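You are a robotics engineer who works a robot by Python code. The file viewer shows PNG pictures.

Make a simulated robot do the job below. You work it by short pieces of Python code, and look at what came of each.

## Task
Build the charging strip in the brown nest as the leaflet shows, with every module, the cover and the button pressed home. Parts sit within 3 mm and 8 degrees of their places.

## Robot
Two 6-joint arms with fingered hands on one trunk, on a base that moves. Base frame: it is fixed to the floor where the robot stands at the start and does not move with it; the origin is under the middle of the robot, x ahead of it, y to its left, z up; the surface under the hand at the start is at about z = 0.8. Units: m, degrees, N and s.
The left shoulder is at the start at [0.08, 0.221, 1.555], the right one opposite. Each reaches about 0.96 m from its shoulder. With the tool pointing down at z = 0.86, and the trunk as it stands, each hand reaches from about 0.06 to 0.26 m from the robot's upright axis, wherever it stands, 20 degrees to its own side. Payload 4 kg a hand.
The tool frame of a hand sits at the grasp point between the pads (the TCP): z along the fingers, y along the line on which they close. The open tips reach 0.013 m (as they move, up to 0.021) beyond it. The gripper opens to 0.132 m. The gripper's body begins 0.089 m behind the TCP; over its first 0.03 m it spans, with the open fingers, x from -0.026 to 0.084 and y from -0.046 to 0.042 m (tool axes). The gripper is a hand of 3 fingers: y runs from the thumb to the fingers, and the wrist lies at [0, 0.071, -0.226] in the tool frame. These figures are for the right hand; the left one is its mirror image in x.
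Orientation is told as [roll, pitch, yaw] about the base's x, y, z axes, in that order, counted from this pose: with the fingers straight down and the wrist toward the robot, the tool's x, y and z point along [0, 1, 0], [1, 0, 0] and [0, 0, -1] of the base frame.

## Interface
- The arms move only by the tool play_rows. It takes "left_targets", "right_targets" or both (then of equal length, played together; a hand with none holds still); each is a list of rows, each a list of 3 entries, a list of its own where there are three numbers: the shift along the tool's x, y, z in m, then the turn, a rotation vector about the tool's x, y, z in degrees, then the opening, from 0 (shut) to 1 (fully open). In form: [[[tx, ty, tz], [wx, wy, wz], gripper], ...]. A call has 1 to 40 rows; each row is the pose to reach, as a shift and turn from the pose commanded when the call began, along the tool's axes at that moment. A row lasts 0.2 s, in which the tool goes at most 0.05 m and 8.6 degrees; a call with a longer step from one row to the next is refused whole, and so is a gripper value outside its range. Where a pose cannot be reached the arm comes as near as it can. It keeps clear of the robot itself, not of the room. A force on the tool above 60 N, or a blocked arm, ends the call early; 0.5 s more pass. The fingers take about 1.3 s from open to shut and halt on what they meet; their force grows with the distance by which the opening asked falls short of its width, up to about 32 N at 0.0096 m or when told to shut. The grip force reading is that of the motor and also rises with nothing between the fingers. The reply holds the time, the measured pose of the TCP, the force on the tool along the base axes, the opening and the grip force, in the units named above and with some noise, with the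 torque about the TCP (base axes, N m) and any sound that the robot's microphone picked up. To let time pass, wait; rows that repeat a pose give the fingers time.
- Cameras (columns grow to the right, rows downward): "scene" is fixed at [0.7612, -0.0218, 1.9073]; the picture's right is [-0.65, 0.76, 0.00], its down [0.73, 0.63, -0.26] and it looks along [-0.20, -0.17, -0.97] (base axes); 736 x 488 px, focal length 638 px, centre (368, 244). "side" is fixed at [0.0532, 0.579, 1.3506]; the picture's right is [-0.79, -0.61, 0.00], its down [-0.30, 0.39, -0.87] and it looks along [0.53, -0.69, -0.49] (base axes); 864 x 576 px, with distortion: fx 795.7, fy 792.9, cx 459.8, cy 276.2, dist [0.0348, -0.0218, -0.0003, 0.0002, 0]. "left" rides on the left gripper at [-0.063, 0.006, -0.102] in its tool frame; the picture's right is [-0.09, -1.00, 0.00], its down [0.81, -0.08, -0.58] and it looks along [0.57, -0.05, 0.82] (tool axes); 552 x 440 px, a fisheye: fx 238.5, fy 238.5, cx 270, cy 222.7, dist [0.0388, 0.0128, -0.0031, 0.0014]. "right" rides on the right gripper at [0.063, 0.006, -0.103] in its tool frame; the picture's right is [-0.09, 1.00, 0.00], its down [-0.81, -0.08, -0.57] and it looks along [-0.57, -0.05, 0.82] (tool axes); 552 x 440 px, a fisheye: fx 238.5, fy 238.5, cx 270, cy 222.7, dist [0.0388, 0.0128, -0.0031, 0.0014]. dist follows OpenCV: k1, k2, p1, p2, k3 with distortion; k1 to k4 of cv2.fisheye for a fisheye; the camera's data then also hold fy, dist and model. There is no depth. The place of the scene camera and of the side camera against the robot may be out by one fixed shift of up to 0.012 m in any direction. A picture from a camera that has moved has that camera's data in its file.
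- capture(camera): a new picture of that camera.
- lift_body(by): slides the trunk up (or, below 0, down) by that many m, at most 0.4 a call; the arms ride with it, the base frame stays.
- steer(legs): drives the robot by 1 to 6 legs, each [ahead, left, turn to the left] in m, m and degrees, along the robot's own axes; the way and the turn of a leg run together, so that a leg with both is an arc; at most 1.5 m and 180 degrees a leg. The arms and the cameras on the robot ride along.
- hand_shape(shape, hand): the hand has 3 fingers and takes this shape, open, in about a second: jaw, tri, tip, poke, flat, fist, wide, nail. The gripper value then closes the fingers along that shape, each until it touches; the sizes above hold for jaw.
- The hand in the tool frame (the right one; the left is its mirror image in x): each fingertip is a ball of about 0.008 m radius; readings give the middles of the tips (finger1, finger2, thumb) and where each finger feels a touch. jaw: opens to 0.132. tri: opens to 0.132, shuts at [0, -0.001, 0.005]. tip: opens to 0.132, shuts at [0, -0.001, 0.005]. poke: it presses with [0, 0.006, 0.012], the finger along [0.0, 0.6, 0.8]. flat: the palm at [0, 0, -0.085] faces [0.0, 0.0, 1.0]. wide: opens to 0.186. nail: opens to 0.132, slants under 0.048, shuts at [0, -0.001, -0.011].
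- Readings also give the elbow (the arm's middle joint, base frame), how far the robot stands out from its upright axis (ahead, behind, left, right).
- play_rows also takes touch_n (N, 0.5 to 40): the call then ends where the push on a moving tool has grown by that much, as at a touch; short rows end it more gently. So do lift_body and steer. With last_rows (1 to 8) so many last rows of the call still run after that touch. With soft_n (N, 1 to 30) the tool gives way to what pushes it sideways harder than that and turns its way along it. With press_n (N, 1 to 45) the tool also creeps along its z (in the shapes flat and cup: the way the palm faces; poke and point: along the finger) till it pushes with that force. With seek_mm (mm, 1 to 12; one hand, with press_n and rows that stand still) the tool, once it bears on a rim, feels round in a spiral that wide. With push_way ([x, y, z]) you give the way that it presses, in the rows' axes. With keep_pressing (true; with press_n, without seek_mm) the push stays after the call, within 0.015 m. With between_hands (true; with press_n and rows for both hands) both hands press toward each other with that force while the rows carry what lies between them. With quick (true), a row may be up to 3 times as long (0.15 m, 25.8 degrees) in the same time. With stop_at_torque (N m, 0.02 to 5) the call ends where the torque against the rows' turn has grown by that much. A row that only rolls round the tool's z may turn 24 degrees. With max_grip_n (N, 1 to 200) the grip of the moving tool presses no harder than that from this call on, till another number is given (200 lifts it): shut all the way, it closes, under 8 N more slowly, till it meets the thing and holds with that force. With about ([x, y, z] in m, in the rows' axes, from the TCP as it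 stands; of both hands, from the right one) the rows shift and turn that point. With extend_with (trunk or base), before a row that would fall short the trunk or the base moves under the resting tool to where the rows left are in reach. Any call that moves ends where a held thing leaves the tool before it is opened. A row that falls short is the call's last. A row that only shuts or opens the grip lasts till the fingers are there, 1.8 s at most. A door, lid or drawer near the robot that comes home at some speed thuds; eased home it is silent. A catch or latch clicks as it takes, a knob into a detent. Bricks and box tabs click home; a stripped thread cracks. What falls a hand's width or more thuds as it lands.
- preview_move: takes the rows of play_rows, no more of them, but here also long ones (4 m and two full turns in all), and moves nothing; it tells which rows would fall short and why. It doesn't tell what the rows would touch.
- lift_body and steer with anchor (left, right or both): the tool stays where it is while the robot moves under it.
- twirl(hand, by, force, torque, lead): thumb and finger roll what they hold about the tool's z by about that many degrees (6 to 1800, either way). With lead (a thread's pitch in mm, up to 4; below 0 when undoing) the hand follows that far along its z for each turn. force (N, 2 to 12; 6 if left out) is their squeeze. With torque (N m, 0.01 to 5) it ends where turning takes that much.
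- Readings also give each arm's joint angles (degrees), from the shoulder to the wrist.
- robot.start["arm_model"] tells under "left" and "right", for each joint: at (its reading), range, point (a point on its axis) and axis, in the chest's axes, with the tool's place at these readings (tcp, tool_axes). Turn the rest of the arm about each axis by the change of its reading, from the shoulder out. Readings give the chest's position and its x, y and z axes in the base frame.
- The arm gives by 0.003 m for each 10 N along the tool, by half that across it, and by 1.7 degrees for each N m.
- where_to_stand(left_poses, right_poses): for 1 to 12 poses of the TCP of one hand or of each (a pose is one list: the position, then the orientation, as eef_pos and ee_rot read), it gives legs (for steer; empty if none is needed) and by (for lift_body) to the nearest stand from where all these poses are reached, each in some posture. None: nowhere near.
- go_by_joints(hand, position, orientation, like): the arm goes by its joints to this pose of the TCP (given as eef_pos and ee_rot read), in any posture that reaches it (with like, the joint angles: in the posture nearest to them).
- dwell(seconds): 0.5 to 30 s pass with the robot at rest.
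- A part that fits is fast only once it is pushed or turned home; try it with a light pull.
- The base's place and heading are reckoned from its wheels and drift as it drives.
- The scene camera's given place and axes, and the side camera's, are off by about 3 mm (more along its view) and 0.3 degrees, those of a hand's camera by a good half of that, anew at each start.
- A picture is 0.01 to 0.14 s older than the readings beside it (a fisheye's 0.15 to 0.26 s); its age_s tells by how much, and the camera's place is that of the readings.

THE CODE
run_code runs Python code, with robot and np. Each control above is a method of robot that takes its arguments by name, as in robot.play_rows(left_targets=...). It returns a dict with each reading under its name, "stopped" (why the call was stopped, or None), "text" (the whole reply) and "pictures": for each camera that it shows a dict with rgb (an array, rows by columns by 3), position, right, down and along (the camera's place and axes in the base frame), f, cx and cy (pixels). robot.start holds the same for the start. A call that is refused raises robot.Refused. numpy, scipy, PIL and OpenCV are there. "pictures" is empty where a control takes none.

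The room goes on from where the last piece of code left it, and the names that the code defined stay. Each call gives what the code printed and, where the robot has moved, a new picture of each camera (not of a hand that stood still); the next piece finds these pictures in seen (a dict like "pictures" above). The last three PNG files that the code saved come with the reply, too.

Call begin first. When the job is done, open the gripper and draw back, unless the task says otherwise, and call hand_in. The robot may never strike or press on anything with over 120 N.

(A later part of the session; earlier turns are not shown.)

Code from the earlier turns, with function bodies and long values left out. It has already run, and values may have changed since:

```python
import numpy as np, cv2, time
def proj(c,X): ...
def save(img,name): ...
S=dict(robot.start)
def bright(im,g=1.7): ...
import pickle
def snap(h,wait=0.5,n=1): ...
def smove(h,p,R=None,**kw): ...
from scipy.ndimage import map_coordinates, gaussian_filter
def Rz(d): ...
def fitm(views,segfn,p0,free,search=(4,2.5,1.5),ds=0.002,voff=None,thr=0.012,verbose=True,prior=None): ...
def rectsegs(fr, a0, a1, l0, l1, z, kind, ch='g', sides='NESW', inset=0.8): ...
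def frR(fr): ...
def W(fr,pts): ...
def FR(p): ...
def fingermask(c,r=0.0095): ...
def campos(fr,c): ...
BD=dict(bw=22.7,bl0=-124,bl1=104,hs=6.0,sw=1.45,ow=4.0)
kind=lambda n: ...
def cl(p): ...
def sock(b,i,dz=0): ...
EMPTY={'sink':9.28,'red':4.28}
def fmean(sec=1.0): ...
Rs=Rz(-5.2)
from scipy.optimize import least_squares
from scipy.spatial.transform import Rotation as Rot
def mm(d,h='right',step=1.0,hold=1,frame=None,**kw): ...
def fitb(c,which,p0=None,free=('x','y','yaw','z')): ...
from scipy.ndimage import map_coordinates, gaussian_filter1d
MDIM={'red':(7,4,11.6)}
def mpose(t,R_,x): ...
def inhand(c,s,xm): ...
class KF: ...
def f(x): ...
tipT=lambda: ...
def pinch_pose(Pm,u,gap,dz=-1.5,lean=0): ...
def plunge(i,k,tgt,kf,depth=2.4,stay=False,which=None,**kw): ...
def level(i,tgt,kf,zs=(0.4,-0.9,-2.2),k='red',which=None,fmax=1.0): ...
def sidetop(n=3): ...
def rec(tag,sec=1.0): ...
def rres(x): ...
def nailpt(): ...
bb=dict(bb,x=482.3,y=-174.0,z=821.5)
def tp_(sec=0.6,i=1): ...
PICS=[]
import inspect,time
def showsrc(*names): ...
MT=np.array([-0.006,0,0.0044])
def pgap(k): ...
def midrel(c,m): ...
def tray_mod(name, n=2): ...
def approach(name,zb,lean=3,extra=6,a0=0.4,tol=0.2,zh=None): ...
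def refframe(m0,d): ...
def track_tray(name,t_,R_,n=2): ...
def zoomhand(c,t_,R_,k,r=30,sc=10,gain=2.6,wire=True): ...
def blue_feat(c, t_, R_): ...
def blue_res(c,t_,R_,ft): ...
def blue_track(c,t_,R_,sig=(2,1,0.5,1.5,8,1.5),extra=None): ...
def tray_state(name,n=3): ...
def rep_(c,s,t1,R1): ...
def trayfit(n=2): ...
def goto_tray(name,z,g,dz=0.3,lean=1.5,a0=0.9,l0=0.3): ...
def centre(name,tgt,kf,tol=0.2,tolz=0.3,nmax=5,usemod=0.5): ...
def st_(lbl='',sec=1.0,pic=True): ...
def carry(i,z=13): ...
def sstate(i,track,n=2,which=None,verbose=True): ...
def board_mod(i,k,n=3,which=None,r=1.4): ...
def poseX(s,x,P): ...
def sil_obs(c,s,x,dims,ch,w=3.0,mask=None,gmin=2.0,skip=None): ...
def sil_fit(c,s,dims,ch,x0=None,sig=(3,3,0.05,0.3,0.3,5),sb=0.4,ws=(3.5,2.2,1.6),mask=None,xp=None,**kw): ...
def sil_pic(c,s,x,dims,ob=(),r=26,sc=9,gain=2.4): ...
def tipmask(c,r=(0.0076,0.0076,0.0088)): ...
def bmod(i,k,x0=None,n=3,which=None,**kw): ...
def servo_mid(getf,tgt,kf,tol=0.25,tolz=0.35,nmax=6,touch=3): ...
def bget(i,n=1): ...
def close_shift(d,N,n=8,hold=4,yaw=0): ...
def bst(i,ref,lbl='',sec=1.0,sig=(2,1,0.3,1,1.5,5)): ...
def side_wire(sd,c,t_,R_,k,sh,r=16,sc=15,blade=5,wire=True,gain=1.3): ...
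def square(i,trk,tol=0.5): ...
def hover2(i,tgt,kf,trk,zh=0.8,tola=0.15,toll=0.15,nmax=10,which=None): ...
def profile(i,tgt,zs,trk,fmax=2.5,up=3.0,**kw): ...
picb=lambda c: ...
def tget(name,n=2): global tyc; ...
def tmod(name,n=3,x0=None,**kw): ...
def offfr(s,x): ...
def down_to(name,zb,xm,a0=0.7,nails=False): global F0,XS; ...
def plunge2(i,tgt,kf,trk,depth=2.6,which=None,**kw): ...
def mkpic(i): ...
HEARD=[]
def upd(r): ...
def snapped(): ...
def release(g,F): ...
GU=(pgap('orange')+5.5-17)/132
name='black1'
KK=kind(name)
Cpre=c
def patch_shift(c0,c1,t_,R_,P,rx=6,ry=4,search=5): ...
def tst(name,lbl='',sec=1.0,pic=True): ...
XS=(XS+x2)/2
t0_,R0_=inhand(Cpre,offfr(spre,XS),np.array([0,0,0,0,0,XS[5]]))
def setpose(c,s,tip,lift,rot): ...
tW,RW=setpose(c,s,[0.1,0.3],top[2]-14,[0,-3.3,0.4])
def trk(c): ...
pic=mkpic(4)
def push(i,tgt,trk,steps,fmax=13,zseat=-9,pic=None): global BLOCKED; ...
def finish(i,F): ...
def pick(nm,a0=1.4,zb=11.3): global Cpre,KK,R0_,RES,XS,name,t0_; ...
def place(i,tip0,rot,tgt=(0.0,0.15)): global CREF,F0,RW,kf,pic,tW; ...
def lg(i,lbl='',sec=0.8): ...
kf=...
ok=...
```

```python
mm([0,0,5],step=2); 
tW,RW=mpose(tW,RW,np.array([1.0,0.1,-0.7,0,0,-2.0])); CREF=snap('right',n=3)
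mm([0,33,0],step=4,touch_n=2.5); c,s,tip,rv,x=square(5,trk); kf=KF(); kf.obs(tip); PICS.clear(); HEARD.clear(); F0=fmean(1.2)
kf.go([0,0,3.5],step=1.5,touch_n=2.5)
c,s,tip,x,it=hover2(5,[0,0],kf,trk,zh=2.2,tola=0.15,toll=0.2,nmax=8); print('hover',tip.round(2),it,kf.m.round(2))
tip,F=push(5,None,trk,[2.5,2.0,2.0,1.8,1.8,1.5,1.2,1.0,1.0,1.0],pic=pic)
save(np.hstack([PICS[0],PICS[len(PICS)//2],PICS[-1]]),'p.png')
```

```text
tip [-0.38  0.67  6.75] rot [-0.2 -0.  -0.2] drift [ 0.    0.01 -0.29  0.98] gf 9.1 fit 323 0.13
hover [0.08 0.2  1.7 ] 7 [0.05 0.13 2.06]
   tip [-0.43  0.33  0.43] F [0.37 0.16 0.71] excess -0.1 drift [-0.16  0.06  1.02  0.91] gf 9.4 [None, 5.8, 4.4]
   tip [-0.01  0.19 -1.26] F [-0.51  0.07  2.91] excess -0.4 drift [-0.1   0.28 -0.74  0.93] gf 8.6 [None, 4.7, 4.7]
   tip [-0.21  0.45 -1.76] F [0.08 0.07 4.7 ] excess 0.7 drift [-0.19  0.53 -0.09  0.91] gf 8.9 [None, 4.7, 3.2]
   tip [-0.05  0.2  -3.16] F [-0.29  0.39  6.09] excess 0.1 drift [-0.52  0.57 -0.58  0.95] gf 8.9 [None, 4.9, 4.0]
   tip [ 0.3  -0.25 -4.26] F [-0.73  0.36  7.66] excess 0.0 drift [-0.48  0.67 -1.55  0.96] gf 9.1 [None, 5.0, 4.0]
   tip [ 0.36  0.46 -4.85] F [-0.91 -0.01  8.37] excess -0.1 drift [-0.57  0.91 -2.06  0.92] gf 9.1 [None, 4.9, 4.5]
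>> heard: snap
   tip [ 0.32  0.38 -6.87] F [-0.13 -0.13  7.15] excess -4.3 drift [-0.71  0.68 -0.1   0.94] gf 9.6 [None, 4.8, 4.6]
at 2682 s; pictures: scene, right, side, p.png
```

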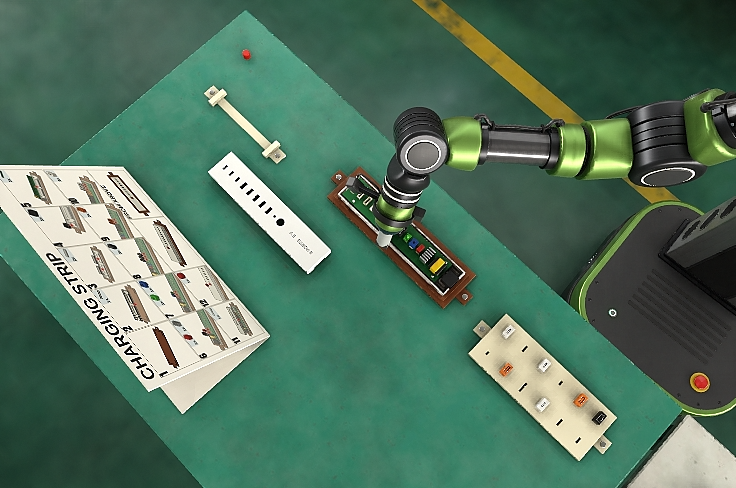

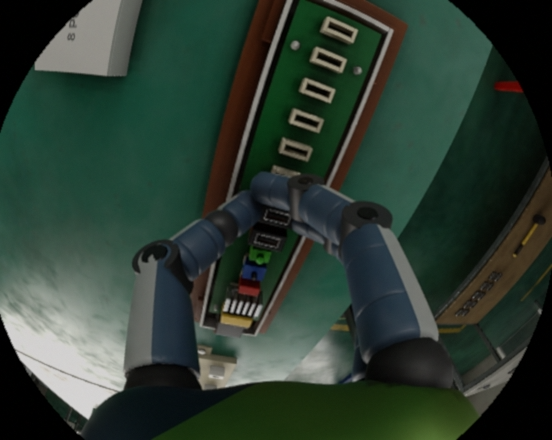

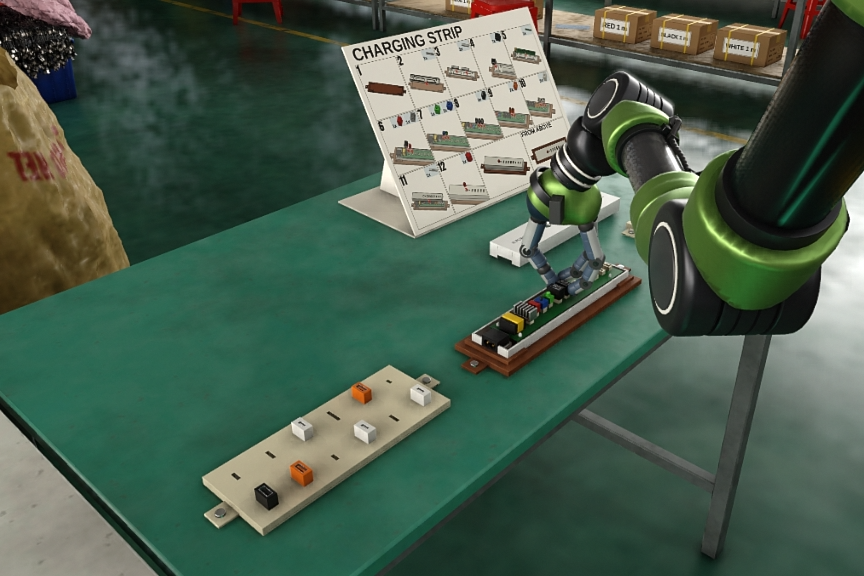

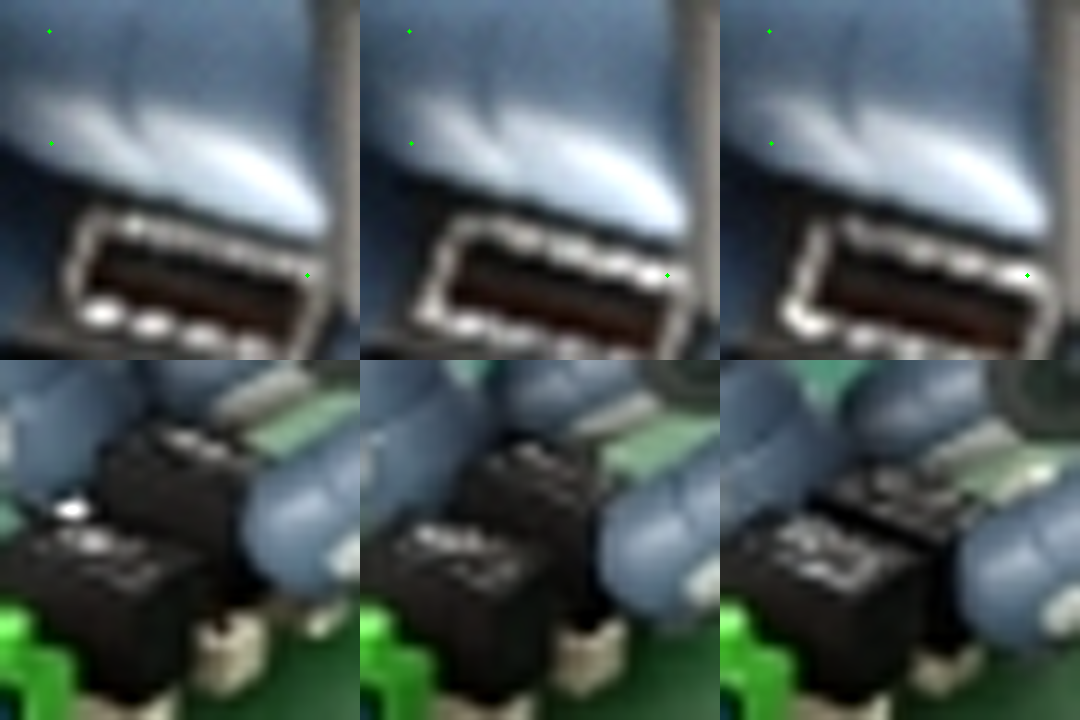

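```python
def pick(nm,a0=1.2,zb=11.3):
    global name,KK,Cpre,XS,t0_,R0_,RES
    name=nm; KK=kind(nm)
    goto_tray(name,30,GU,dz=-0.3,lean=3,a0=a0,l0=0)
    c,s,xm,ob,e=tmod(name,n=4); print(xm.round(2),round(e,2),len(ob))
    assert len(ob)>30 and e<0.6 and np.abs(xm[:2]).max()<2
    c,s,x2,ob=down_to(name,zb,xm,a0=a0); Cpre=c
    assert np.abs(x2[:2]-XS[:2]).max()<0.7
    p_=[sil_pic(c,s,x2,MDIM[KK],ob,r=26,sc=8,gain=2)]
    XS=(XS+x2)/2; t0_,R0_=inhand(c,offfr(s,XS),np.array([0,0,0,0,0,XS[5]])); PICS.clear()
    close_shift([0.4,0.2,0],3,yaw=0.3); r1=tst(name,'3N')
    mm([np.clip(-r1[4][0]*0.5,-0.7,0.7),np.clip(-r1[4][1]*0.5,-0.5,0.5),2.5],step=0.8); r2=tst(name,'up',pic=False)
    close_shift([0.5+np.clip(0.4*r2[2][0],-0.5,0.6),0.1,0],9,yaw=1,n=6); r3=tst(name,'9N',sec=3,pic=False); print('   ',S['right_fingertips'])
    mm([np.clip(0.4*r3[2][0],-0.5,0.5),np.clip(0.4*r3[2][1],-0.5,0.5),0.8],step=0.8); r4=tst(name,'9N+',sec=2)
    RES=(r1,r2,r4); return np.hstack(p_+PICS)
im1=finish(5,F)
im2=pick('black3'); save(im1,'q.png'); save(im2,'p.png')
```

```text
unloaded [ 0.13 -0.9   2.66]
open [-0.18 -0.17  0.01] None
heard since []
[-0.11 -0.05  0.    0.09 -0.09  0.36 -0.29] 0.14 57
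  mid [-0.03 -0.9  30.45] F [ 0.1  0.1 -0.5] None
  mid [ 0.76  0.18 17.91] F [-0.1 -0.7  0.3] None
  module [-0.22 -0.06 -0.    0.11 -0.02  0.32 -0.36] 0.35 56
  mid [ 0.95  0.18 17.99] F [0.2 0.5 0.2] None
  mid [ 1.1   0.45 11.53] F [0.4 0.3 0.8] None
  mid [ 1.1  -0.89 10.99] F [-0.5  0.5 -0.5] None
  mid [ 1.28 -0.64 11.49] F [ 0.   0.3 -0.1] None
  mid [ 1.25 -0.65 11.44] F [0.1 0.5 0.1] None
  mid [ 1.41  0.96 10.95] F [0.  0.4 0.2] None
  module [ 0.01  0.12  0.    0.26 -0.   -0.31 -0.42] 0.22 57 mid [ 1.4   0.95 10.96]
3N mid [ 1.05  1.   10.68] F [0.31 0.31 0.71] gf 3.1 shift [-0.02  0.13  0.53  0.86] top [-0.25  0.26 13.73] yaw 1.0 touch z [None, 5.6, 4.9]
up mid [ 1.51  1.01 13.27] F [-0.38  0.07 -0.05] gf 3.5 shift [-0.17  0.06  0.24  0.89] top [ 0.07  0.2  16.31] yaw 0.8 touch z [None, 6.4, 3.6]
9N mid [ 2.23  0.67 13.2 ] F [-0.73 -0.03  0.33] gf 8.6 shift [-1.14  0.15 -1.03  0.82] top [-0.17 -0.1  16.25] yaw 0.5 touch z [None, 4.9, 3.8]
    [[0.0125, 0.0014, 0.002], [-0.0122, 0.0159, 0.0048], [-0.0006, -0.0136, 0.0042]]
9N+ mid [ 1.65  0.4  14.09] F [-0.11  0.17  0.17] gf 9.0 shift [-0.84  0.04 -0.89  0.83] top [-0.45 -0.47 17.14] yaw 0.6 touch z [None, 5.2, 4.4]
at 2725 s; pictures: scene, right, side, q.png, p.png
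```

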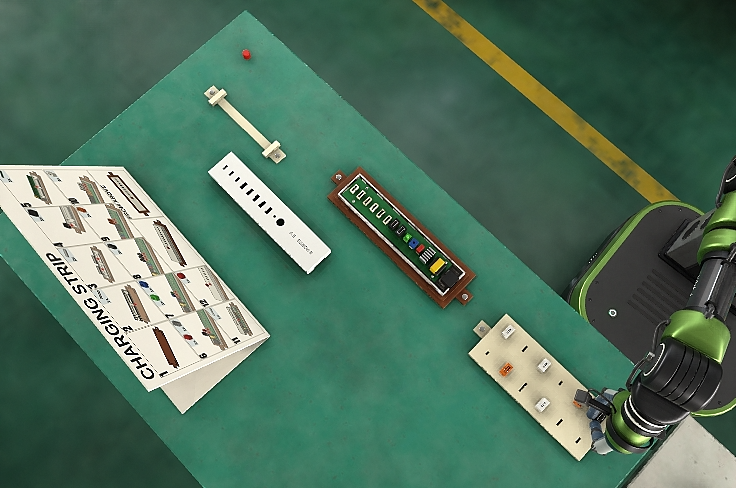

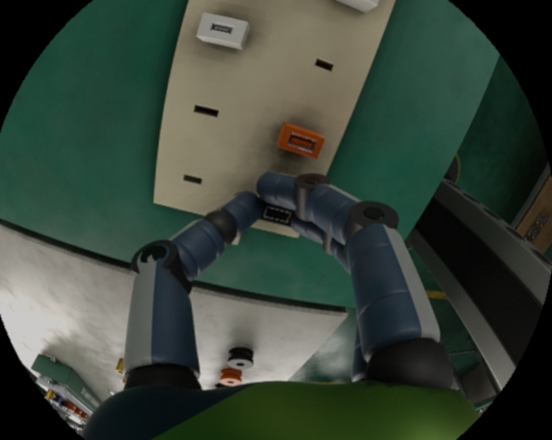

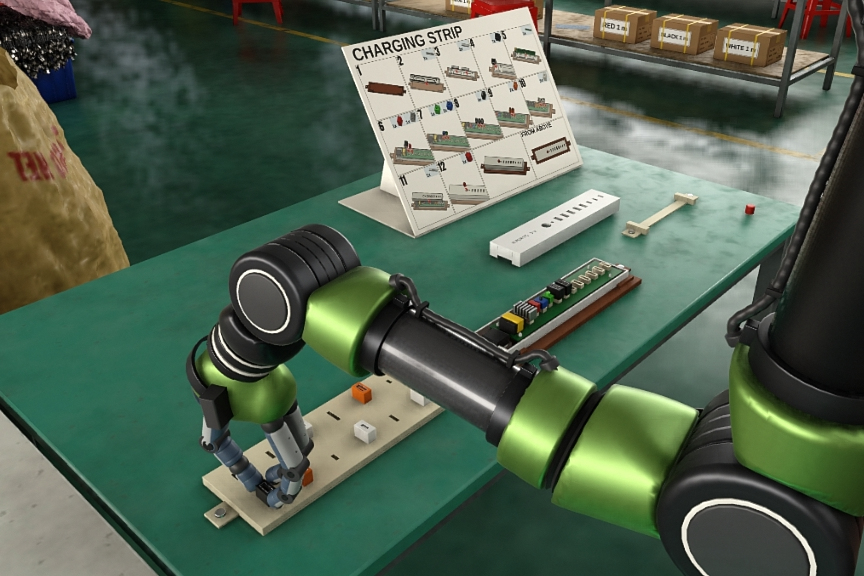

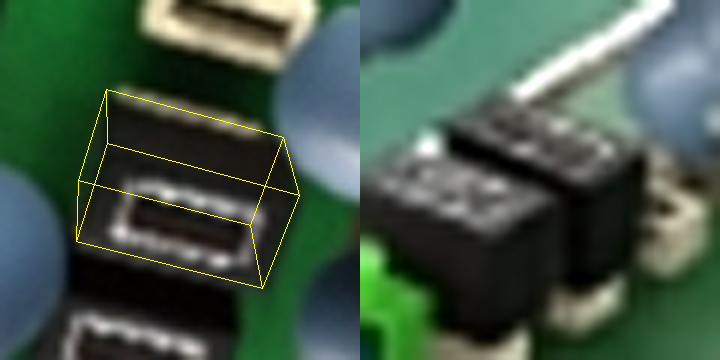

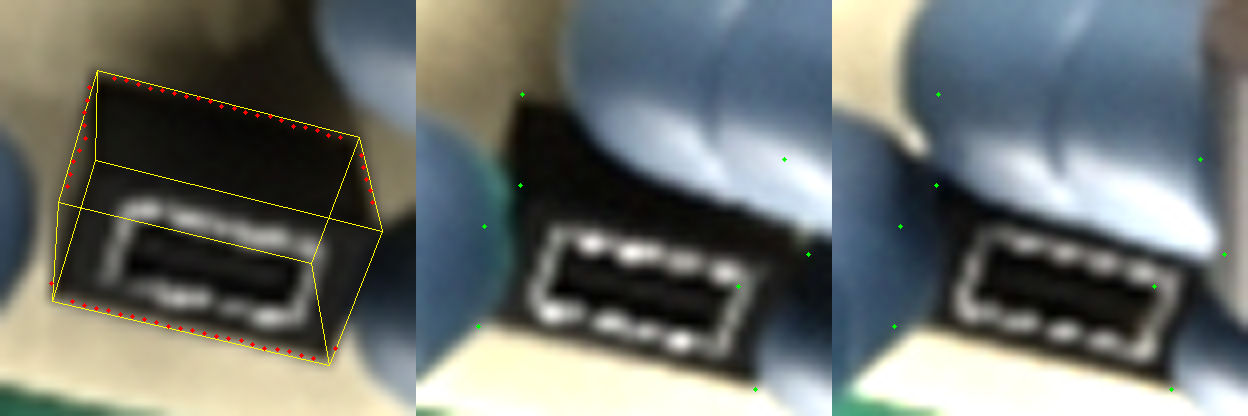

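```python
def place(i,tip0,rot,tgt=(0.0,0.1)):
    global tW,RW,CREF,F0,kf,pic
    c,s,F,sh,top,yw=RES[2]
    tW,RW=setpose(c,s,tip0,top[2]-14,rot); CREF=c; HEARD.clear()
    mm([0,0,16],step=1.2); upd(robot.dwell(seconds=1.5)); c,s=tget(name,3); sb=trk(c); print('spring-back',sb.round(2)); EMPTY[name]=6.28
    assert np.abs(sb[:2]).max()<0.9 and sb[3]>0.7
    tW,RW=mpose(tW,RW,np.array([sb[0],sb[1],0,0,0,sb[2]*0.7])); CREF=c
    carry(i,z=14); F0=fmean(1.2)
    c,s,tip,rv,x=square(i,trk); kf=KF(); kf.obs(tip); pic=mkpic(i); PICS.clear(); PICS.append(pic(c))
    assert np.abs(x[:2]).max()<0.9
    return attempt(i,(tgt[0]-0.6*x[0],tgt[1]))
def attempt(i,tgt):
    kf.go([tgt[0],tgt[1],3.5],step=1.5,touch_n=2.5)
    c,s,tip,x,it=hover2(i,list(tgt),kf,trk,zh=2.2,tola=0.18,toll=0.2,nmax=8); print('hover',tip.round(2),it,kf.m.round(2))
    tip,F=push(i,None,trk,[2.5,2.0,2.0,1.8,1.8,1.5,1.2,1.0,1.0,1.0],pic=pic)
    save(np.hstack([PICS[0],PICS[len(PICS)//2],PICS[-1]]),'p.png'); return tip,F
tip,F=place(6,[0.2,-0.3],[0,-1.9,-0.3])
```

```text
spring-back [ 0.    0.08 -0.99  0.92]
tip [-1.35  0.58  7.95] rot [ 0.1  0.  -0.2] drift [0.13 0.09 0.8  0.93] gf 8.7 fit 251 0.15
hover [0.02 0.24 1.96] 4 [0.03 0.13 2.17]
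   tip [-0.12 -0.2   0.29] F [0.29 0.1  1.37] excess 0.3 drift [0.32 0.24 1.74 0.87] gf 9.5 [None, 4.9, 4.5]
   tip [-0.19 -0.36 -0.81] F [0.69 0.71 2.82] excess 0.2 drift [0.09 0.28 1.08 0.84] gf 9.2 [None, 5.0, 4.2]
   tip [-0.1   0.09 -1.52] F [0.39 0.79 4.78] excess 1.1 drift [-0.29  0.62  0.9   0.84] gf 8.6 [None, 4.3, 4.4]
   tip [ 0.06  0.43 -2.68] F [-0.93  0.15  5.73] excess 0.4 drift [-0.29  0.73  0.11  0.9 ] gf 8.9 [None, 4.9, 3.5]
   tip [-0.08  0.54 -3.72] F [0.06 0.26 7.7 ] excess 0.9 drift [-0.04  1.03  0.76  0.89] gf 9.2 [None, 5.4, 4.0]
   tip [-0.02  0.35 -4.45] F [0.01 0.86 8.87] excess 1.0 drift [-0.48  1.17  0.91  0.86] gf 8.5 [None, 4.8, 3.4]
>> heard: snap
   tip [ 0.03  0.22 -5.01] F [-1.    0.35 10.03] excess 1.3 drift [-0.75  1.31  1.35  0.85] gf 9.0 [None, 4.1, 4.2]
at 2761 s; pictures: scene, right, side, p.png
```

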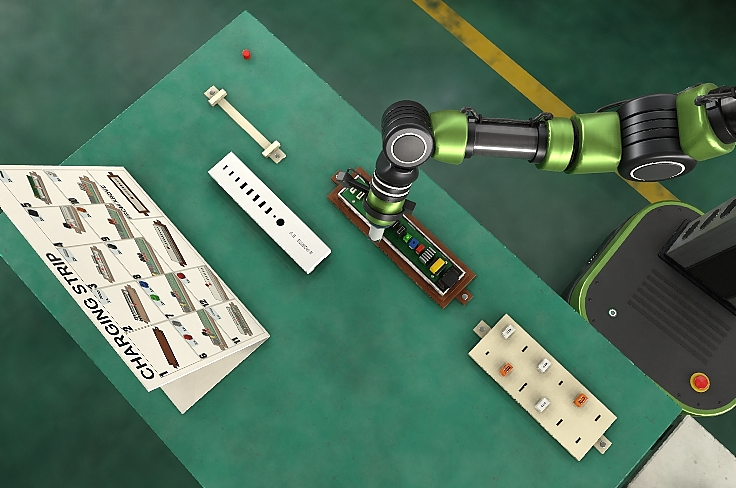

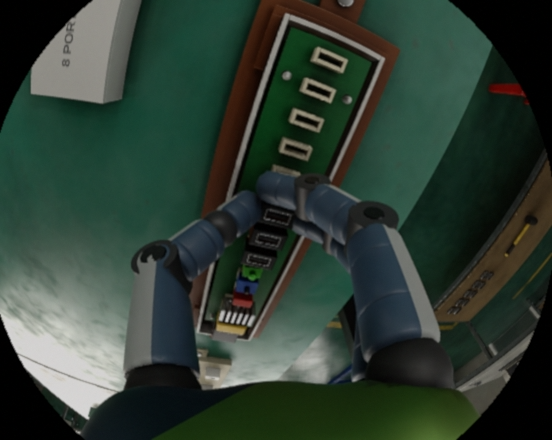

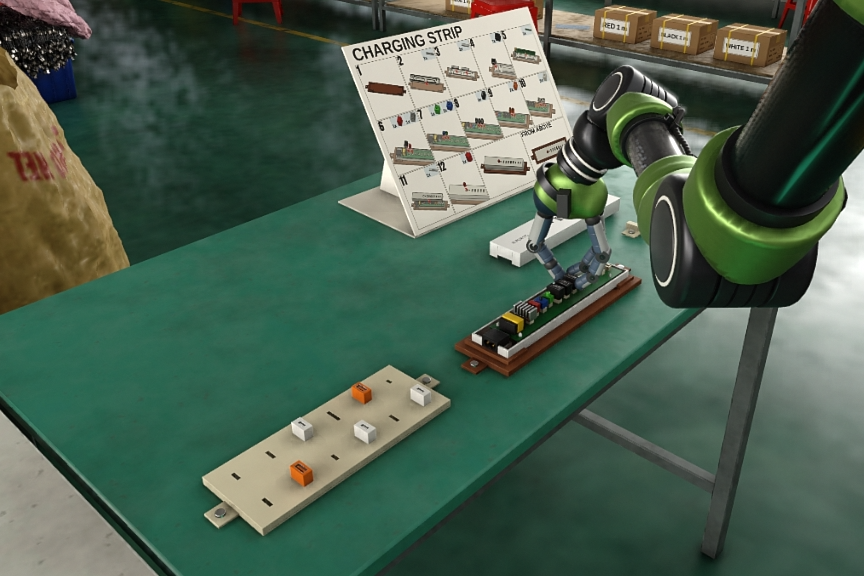

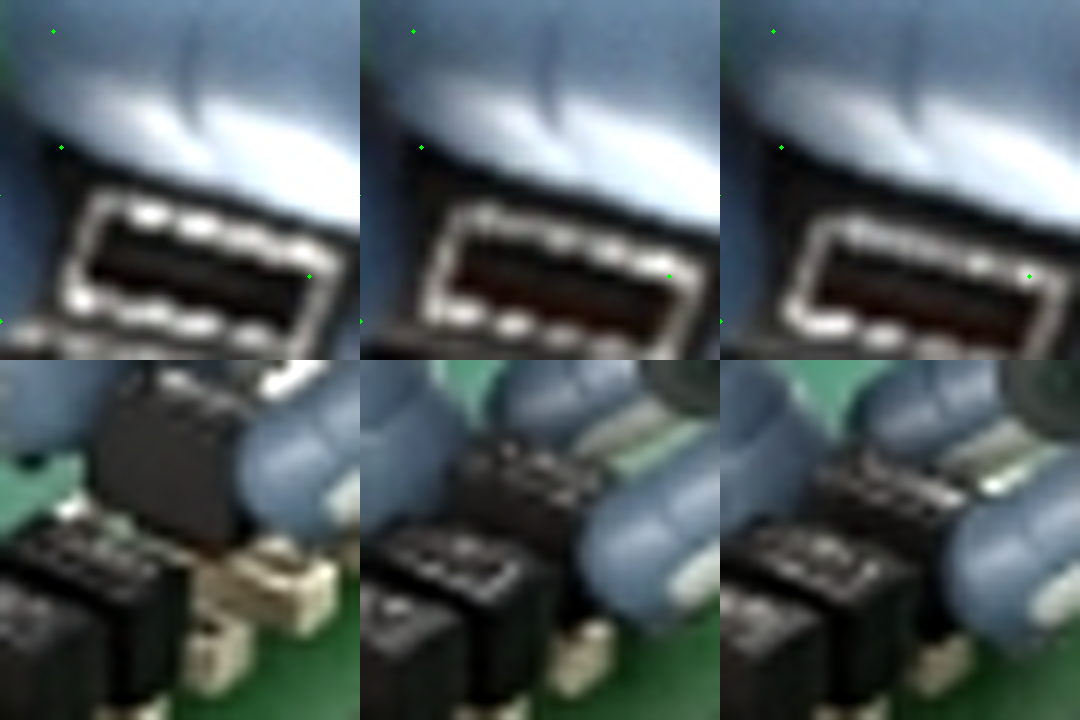

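```python
mm([0,0,-1.0]); c,s,tip,F=lg(6,'seat')
im1=finish(6,F); save(im1,'q.png')
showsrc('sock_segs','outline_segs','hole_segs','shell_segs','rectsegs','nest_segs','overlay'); print({k:round(v,2) for k,v in BD.items()},cl(bb)); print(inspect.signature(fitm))
```

```text
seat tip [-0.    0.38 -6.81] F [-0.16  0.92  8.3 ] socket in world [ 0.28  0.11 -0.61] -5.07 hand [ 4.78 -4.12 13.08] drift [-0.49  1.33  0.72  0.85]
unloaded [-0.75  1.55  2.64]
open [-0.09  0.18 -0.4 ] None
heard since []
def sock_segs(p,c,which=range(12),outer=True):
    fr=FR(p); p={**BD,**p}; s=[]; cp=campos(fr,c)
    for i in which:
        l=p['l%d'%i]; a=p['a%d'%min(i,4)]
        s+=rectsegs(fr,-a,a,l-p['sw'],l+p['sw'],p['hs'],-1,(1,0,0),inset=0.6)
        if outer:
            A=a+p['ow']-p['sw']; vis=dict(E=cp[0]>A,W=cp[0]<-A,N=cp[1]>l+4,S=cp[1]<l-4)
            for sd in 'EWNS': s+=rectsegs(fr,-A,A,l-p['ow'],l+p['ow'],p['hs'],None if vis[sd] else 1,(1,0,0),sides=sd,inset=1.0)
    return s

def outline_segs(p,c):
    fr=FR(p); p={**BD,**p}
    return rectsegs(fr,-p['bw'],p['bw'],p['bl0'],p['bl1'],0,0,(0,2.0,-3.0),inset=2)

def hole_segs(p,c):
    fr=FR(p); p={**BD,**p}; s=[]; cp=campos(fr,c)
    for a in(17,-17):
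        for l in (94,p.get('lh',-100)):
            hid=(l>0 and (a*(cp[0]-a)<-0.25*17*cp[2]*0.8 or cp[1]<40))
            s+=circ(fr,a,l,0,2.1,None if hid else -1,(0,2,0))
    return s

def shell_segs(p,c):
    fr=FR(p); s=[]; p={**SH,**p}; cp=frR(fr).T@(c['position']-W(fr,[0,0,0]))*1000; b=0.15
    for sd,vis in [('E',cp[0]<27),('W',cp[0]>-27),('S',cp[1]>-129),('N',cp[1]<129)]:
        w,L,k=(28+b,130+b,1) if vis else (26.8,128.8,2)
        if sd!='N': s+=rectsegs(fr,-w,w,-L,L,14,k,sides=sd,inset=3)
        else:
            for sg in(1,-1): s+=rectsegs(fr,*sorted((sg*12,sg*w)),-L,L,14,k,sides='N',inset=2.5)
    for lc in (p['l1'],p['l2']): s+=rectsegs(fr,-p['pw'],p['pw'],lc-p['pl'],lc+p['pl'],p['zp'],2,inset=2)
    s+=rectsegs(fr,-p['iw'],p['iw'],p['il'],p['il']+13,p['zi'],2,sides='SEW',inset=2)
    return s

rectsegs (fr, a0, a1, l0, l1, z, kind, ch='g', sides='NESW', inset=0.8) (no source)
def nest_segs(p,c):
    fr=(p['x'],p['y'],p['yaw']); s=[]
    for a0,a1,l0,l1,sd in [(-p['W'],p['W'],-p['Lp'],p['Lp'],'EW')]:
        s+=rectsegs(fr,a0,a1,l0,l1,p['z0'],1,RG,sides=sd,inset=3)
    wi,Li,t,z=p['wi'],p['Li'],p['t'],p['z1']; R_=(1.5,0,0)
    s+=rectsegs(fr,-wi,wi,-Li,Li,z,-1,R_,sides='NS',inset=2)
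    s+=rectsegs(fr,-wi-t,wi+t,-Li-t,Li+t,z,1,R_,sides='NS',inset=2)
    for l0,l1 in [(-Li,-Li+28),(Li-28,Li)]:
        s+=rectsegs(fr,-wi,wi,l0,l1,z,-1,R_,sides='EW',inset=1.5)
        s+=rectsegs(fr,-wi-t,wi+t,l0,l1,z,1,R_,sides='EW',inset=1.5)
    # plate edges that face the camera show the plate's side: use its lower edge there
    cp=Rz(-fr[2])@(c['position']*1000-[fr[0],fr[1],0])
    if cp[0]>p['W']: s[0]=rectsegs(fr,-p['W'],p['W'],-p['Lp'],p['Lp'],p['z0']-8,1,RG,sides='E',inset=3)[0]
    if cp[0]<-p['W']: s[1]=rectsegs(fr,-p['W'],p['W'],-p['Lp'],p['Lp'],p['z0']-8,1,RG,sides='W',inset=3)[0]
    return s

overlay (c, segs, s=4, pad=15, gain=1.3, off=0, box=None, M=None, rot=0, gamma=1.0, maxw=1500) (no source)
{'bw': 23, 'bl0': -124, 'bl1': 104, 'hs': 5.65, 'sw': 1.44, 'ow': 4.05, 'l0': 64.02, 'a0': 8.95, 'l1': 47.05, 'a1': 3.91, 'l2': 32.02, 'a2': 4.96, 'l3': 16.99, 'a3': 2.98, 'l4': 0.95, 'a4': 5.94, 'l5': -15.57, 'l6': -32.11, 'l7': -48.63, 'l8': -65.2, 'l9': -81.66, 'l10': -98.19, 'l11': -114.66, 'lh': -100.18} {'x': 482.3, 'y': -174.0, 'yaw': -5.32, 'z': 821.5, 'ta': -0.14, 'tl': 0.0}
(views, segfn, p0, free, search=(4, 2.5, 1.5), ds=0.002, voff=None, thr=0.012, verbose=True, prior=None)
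at 2770 s; pictures: scene, right, side, q.png
```

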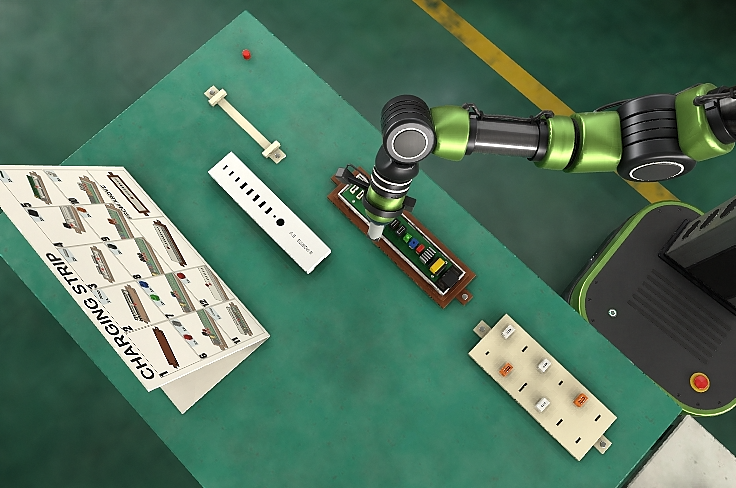

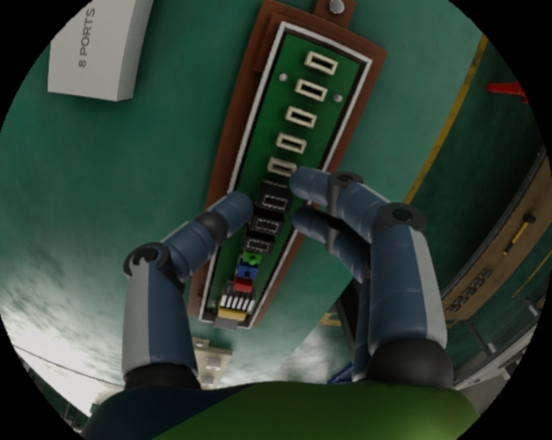

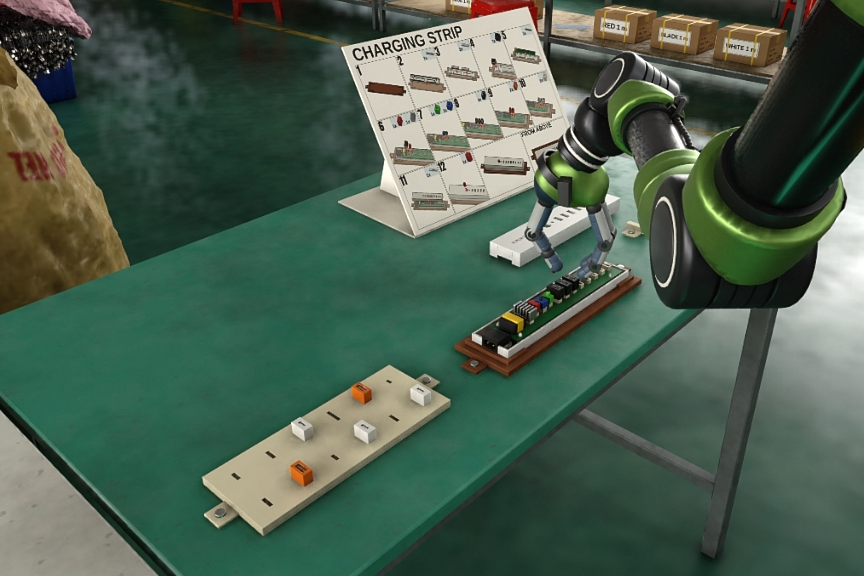

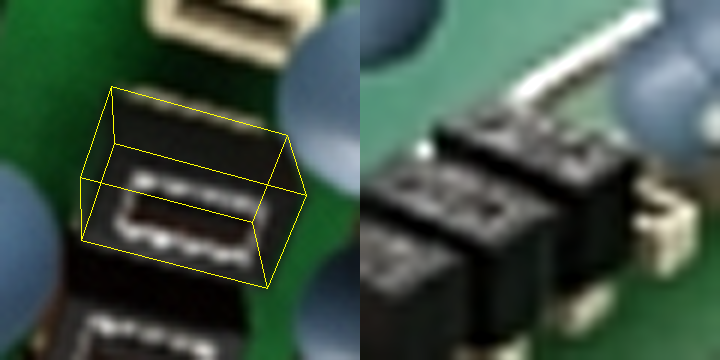

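```python
REF={}
mm([0,-16,0],step=4)
for i in range(7,12):
    off,R=pinch_pose([2.0,0.5,18.5],[1,0,0],pgap('orange'),dz=-0.3,lean=3); R=Rz(1.3)@Rot.from_rotvec(Rs@[0,np.radians(2),0]).as_matrix()@R
    p=W(FR(sock(bb,i)),[[2.0,0.5,18.5]])[0]-R@MT
    smove('right',p,R,step=0.004,hold=1,touch_n=3)
    REF[i]=snap('right',n=5)
pickle.dump(REF,open('REF.pkl','wb'))
def end_segs(p,c):
    fr=FR(p); p={**BD,**ED,**p}; cp=campos(fr,c); s=[]; l1=cp[1]+125; z=p['zs']
    s+=rectsegs(fr,-p['wW'],p['wE'],p['sl'],l1,z,1,(0,0,1.0),sides='EW',inset=3)
    if cp[1]>p['sl']+6: s+=rectsegs(fr,-p['wW'],p['wE'],p['sl'],l1,z,1,(0,0,1.0),sides='S',inset=3)
    elif cp[1]<p['sl']-3: s+=rectsegs(fr,-26,26,p['sl']+p['tw'],l1,z,-1,(0,0,1.0),sides='S',inset=3)
    s+=rectsegs(fr,-p['bW'],p['bE'],p['bl0'],l1,0,0,(-1.0,2.0,-1.0),sides='EWS',inset=2)
    return s
ED=dict(zs=-0.5,wW=28.1,wE=28.1,sl=-130,tw=2.0,bW=23,bE=23)
ims=[]
for i in (7,9,11):
    c=fingermask(REF[i],r=0.0085); b=fitb(c,range(7,12)); print(i,cl({k:b[k] for k in ('x','y','yaw','z')}),b['_n'],round(b['_e'],2),midrel(c,sock(b,i)).round(2))
    im=np.ascontiguousarray(cv2.resize(bright(c['rgb'][40:290,190:400],1.6),None,fx=2.4,fy=2.4,interpolation=cv2.INTER_CUBIC))
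    for A,B,k_,ch in end_segs(b,c):
        for u in (proj(c,np.linspace(A,B,25))-[190,40]+0.5)*2.4: cv2.circle(im,(int(u[0]),int(u[1])),1,(255,0,255),-1)
    ims.append(im)
save(np.hstack(ims),'p.png')
```

```text
7 {'x': 482.71, 'y': -175.08, 'yaw': -4.95, 'z': 822.23} 288 0.12 [ 2.47  1.82 18.77]
9 {'x': 482.43, 'y': -174.91, 'yaw': -5.02, 'z': 822.19} 297 0.12 [ 0.95  0.92 17.57]
11 {'x': 481.92, 'y': -174.13, 'yaw': -4.88, 'z': 821.52} 315 0.1 [ 2.1   0.21 17.24]
at 2783 s; pictures: scene, right, side, p.png
```

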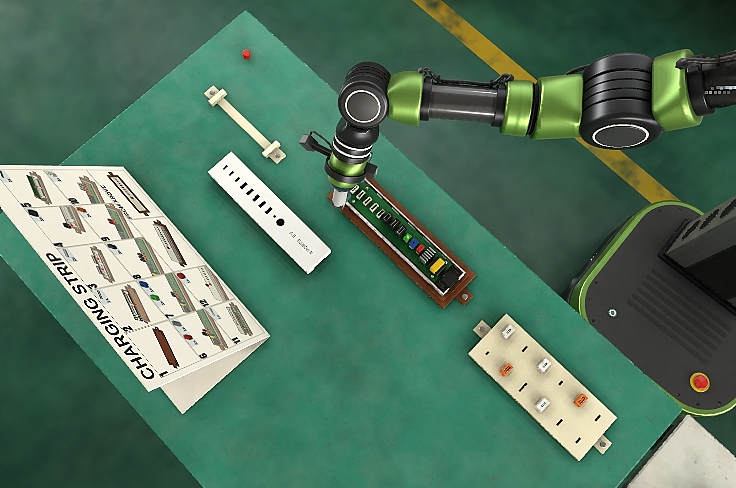

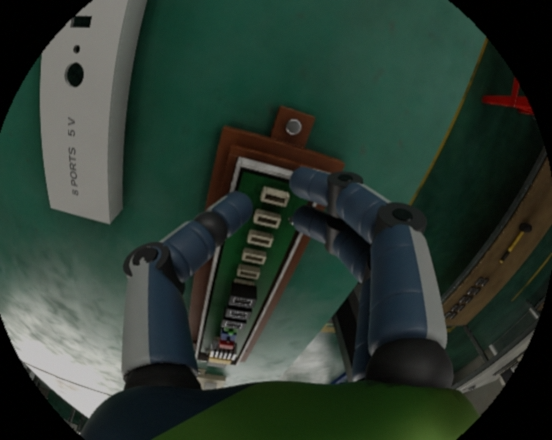

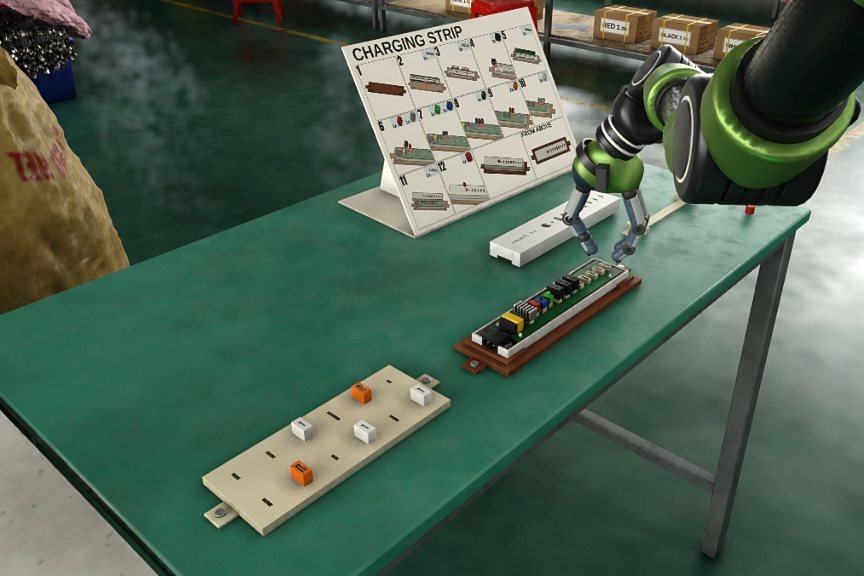

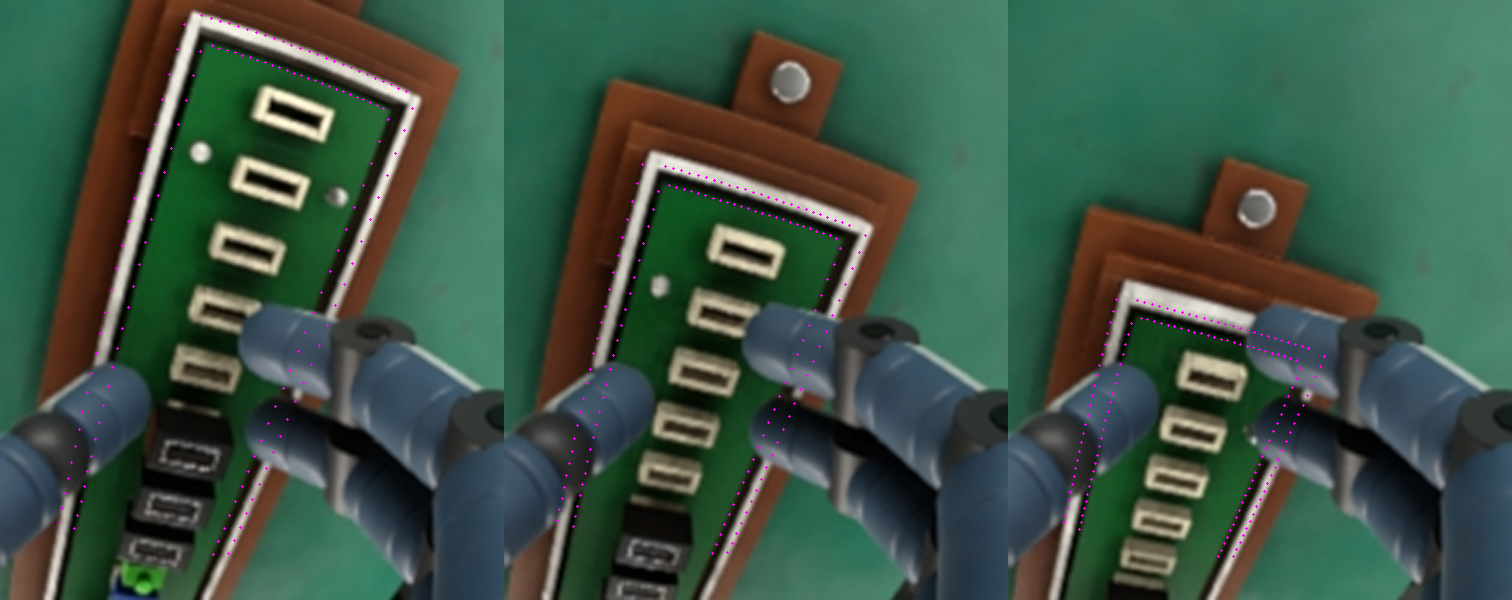

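```python
def hp_img(c):
    if 'hp' not in c:
        im=np.log(c['rgb'].astype(float)+15); im=gaussian_filter(im,(0.9,0.9,0))-gaussian_filter(im,(4,4,0)); c['hp']=im
    return c['hp']
def closedmask(c):
    m=np.zeros(c['rgb'].shape[:2],bool)
    for tips in (c['tips'],np.array([[0.012,-0.003,0.002],[-0.012,0.016,0.005],[0,-0.013,0.004]]),np.array([[0.012,0.008,0.004],[-0.012,0.016,0.005],[0,-0.013,0.004]])):
        c2=dict(c); c2['tips']=tips; m|=fingermask(c2,r=0.009)['mask']
    return cv2.dilate(m.astype(np.uint8),np.ones((9,9),np.uint8))>0
def make_ref(c,i):
    c=fingermask(c,r=0.0085); b=fitb(c,range(i,12) if i<10 else range(i,12)); 
    b=fitb(c,REFWHICH,p0=b); fr=FR(b)
    A,L=np.meshgrid(np.arange(-48,48,0.6),np.arange(-175,BD['l%d'%i]+45,0.6)); A=A.ravel(); L=L.ravel()
    Z=np.where((np.abs(A)<29.5)&(L>-131.5),0.0,np.where((np.abs(A)<34)&(L>-137),-7.0,-12.5))
    for j in range(12): Z[(np.abs(A)<10)&(np.abs(L-BD['l%d'%j])<6)]=5.65
    keep=~((np.abs(A)<19)&(L>BD['l%d'%i]-10))
    P=np.c_[A,L,Z][keep]; uv=proj(c,W(fr,P)); m=closedmask(c)
    ok=(uv[:,0]>60)&(uv[:,0]<490)&(uv[:,1]>25)&(uv[:,1]<330); P,uv=P[ok],uv[ok]; ok=~m[uv[:,1].round().astype(int),uv[:,0].round().astype(int)]; P,uv=P[ok],uv[ok]
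    h=hp_img(c); gy,gx=np.gradient(h,axis=(0,1)); g=np.sqrt((gx**2+gy**2).sum(2)); gv=map_coordinates(g,[uv[:,1],uv[:,0]],order=1)
    ok=gv>0.07; P,uv=P[ok],uv[ok]
    if len(P)>4000: ix=np.random.RandomState(0).choice(len(P),4000,replace=False); P,uv=P[ix],uv[ix]
    T=np.stack([map_coordinates(h[...,k],[uv[:,1],uv[:,0]],order=1) for k in range(3)],1)
    return dict(b=b,P=P,T=T,c=c,uv=uv,i=i)
def reg(c,ref):
    h=hp_img(c); P,T=ref['P'],ref['T']; b0=ref['b']; o=np.array([0,BD['l%d'%ref['i']],0.]); O=W(FR(b0),[o])[0]
    def Xw(x): return O+((P-o)@(Rz(x[3])@frR(FR(b0))).T+x[:3])/1000
    def smp(x,h):
        uv=proj(c,Xw(x)); return np.stack([map_coordinates(h[...,k],[uv[:,1],uv[:,0]],order=1,mode='nearest') for k in range(3)],1)
    best=max((float((smp(np.array([a,l,0,0.]),h)*T).sum()),a,l) for a in np.arange(-2.4,2.5,0.8) for l in np.arange(-2.4,2.5,0.8))
    x=np.array([best[1],best[2],0,0.])
    sol=least_squares(lambda x:(smp(x,h)-T).ravel(),x,loss='soft_l1',f_scale=0.05,diff_step=None,jac='3-point',x_scale=[1,1,1,0.5],max_nfev=15)
    x=sol.x; V=smp(x,h); ncc_=(V*T).sum()/np.sqrt((V*V).sum()*(T*T).sum())
    o0=O*1000+x[:3]-Rz(x[3])@frR(FR(b0))@o
    return dict(b0,x=o0[0],y=o0[1],z=o0[2],yaw=b0['yaw']+x[3],_n=len(P),_e=1-ncc_)
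REFWHICH=range(7,12)
RF={i:make_ref(REF[i],i) for i in range(7,12)}; print({i:len(r['P']) for i,r in RF.items()})
for d in ([1.5,-1,0],[-1.5,2,-5],[0,-1,9]):
    mm(d,step=1.5,touch_n=3); c=fingermask(snap('right',n=2),r=0.0085); t00=time.time(); b1=reg(c,RF[11]); b2=fitb(c,range(7,12))
    print(midrel(c,sock(b1,11)).round(2),midrel(c,sock(b2,11)).round(2),round(b1['yaw']-b2['yaw'],2),round(b1['_e'],3),round(time.time()-t00,1))
for i in range(7,12):
    c=REF[i]; print(i,'all',midrel(c,sock(RF[i]['b'],i)).round(2),'own',midrel(c,sock(fitb(c,[i],p0=RF[i]['b'],free=('x','y')),i)).round(2),'ahead',midrel(c,sock(fitb(c,range(i+1,12)),i)).round(2) if i<10 else None)
```

```text
{7: 4000, 8: 4000, 9: 4000, 10: 4000, 11: 3279}
[ 3.67 -0.46 17.14] [ 4.01 -0.56 17.14] 0.23 0.037 0.7
[ 2.46  1.75 13.55] [ 2.05  2.02 12.65] 0.06 0.033 1.2
[ 1.81  0.   20.89] [ 1.9   0.01 21.  ] 0.08 0.008 0.9
7 all [ 2.47  1.82 18.77] own [ 2.42  1.8  18.77] ahead [ 2.56  1.81 18.84]
8 all [ 0.34  1.5  17.14] own [ 0.36  1.46 17.14] ahead [ 0.25  1.5  17.14]
9 all [ 0.95  0.92 17.57] own [ 0.95  0.93 17.57] ahead [ 0.88  0.94 17.51]
10 all [ 1.08  2.21 17.91] own [ 1.09  2.2  17.91] ahead None
11 all [ 2.1   0.21 17.24] own [ 2.05  0.24 17.24] ahead None
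at 2788 s; pictures: scene, right, side
```

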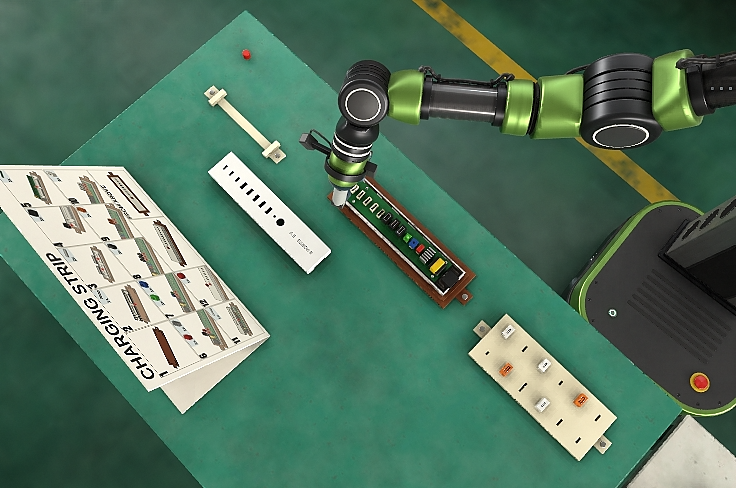

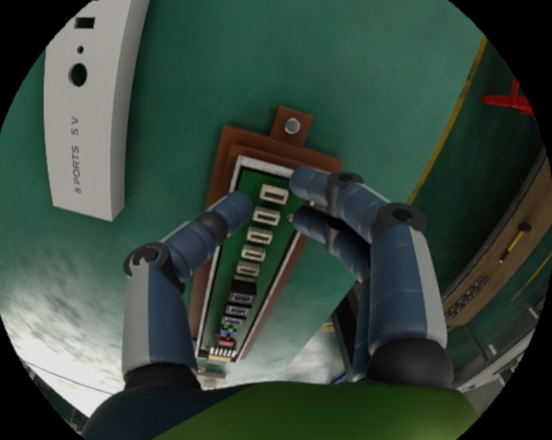

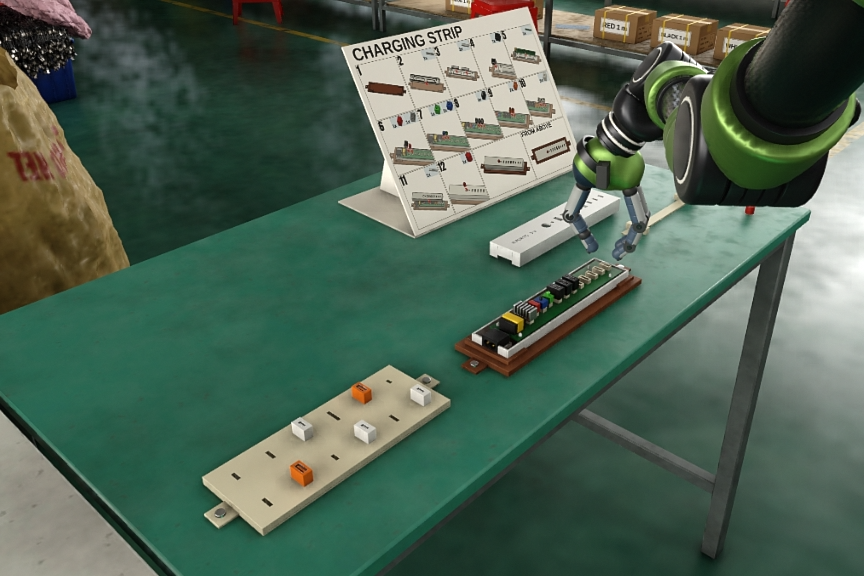

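```python
TP=[]
for d in ([1.5,-0.5,-4],[-2.5,1.5,0],[1,-1,-4],[0,0,9]):
    mm(d,step=1.5,touch_n=3); TP.append(fingermask(snap('right',n=2),r=0.0085))
def reg(c,ref,nf=40,six=False):
    h=hp_img(c); P,T=ref['P'],ref['T']; b0=ref['b']; o=np.array([0,BD['l%d'%ref['i']],0.]); O=W(FR(b0),[o])[0]; R0=frR(FR(b0))
    def Xw(x): return O+((P-o)@(Rz(x[3])@R0).T+x[:3])/1000
    def smp(x):
        uv=proj(c,Xw(x)); return np.stack([map_coordinates(h[...,k],[uv[:,1],uv[:,0]],order=1,mode='nearest') for k in range(3)],1)
    best=max((float((smp(np.array([a,l,0,0.]))*T).sum()),a,l) for a in np.arange(-2.4,2.5,0.8) for l in np.arange(-2.4,2.5,0.8))
    x=np.array([best[1],best[2],0,0.]); st=np.array([0.1,0.1,0.2,0.1])
    for it in range(nf):
        r=(smp(x)-T).ravel(); J=np.stack([(smp(x+st*e)-smp(x-st*e)).ravel()/(2*st@e) for e in np.eye(4)],1)
        w=1/np.sqrt(1+(r/0.06)**2); dx=-np.linalg.solve(J.T@(J*w[:,None]),J.T@(w*r)); x+=dx*1.2
        if np.abs(dx).max()<0.004: break
    V=smp(x); ncc_=(V*T).sum()/np.sqrt((V*V).sum()*(T*T).sum()); o0=O*1000+x[:3]-Rz(x[3])@R0@o
    return dict(b0,x=o0[0],y=o0[1],z=o0[2],yaw=b0['yaw']+x[3],_n=it,_e=1-ncc_)
for c in TP:
    t00=time.time(); b1=reg(c,RF[11]); b2=fitb(c,range(7,12)); b2=fitb(c,range(7,12),p0=b2)
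    print(midrel(c,sock(b1,11)).round(2),midrel(c,sock(b2,11)).round(2),round(b1['yaw']-b2['yaw'],2),b1['_n'],round(b1['_e'],3),round(time.time()-t00,1))
```

```text
[ 3.52 -0.1  16.89] [ 3.58 -0.16 16.99] 0.11 3 0.012 1.6
[ 1.07  1.83 17.18] [ 1.01  2.03 16.97] -0.04 2 0.012 1.3
[ 2.54  0.13 13.55] [ 2.66 -0.06 13.88] 0.11 2 0.008 1.6
[ 2.11  0.03 21.77] [ 2.09  0.15 21.73] -0.06 4 0.012 1.6
at 2795 s; pictures: scene, side
```

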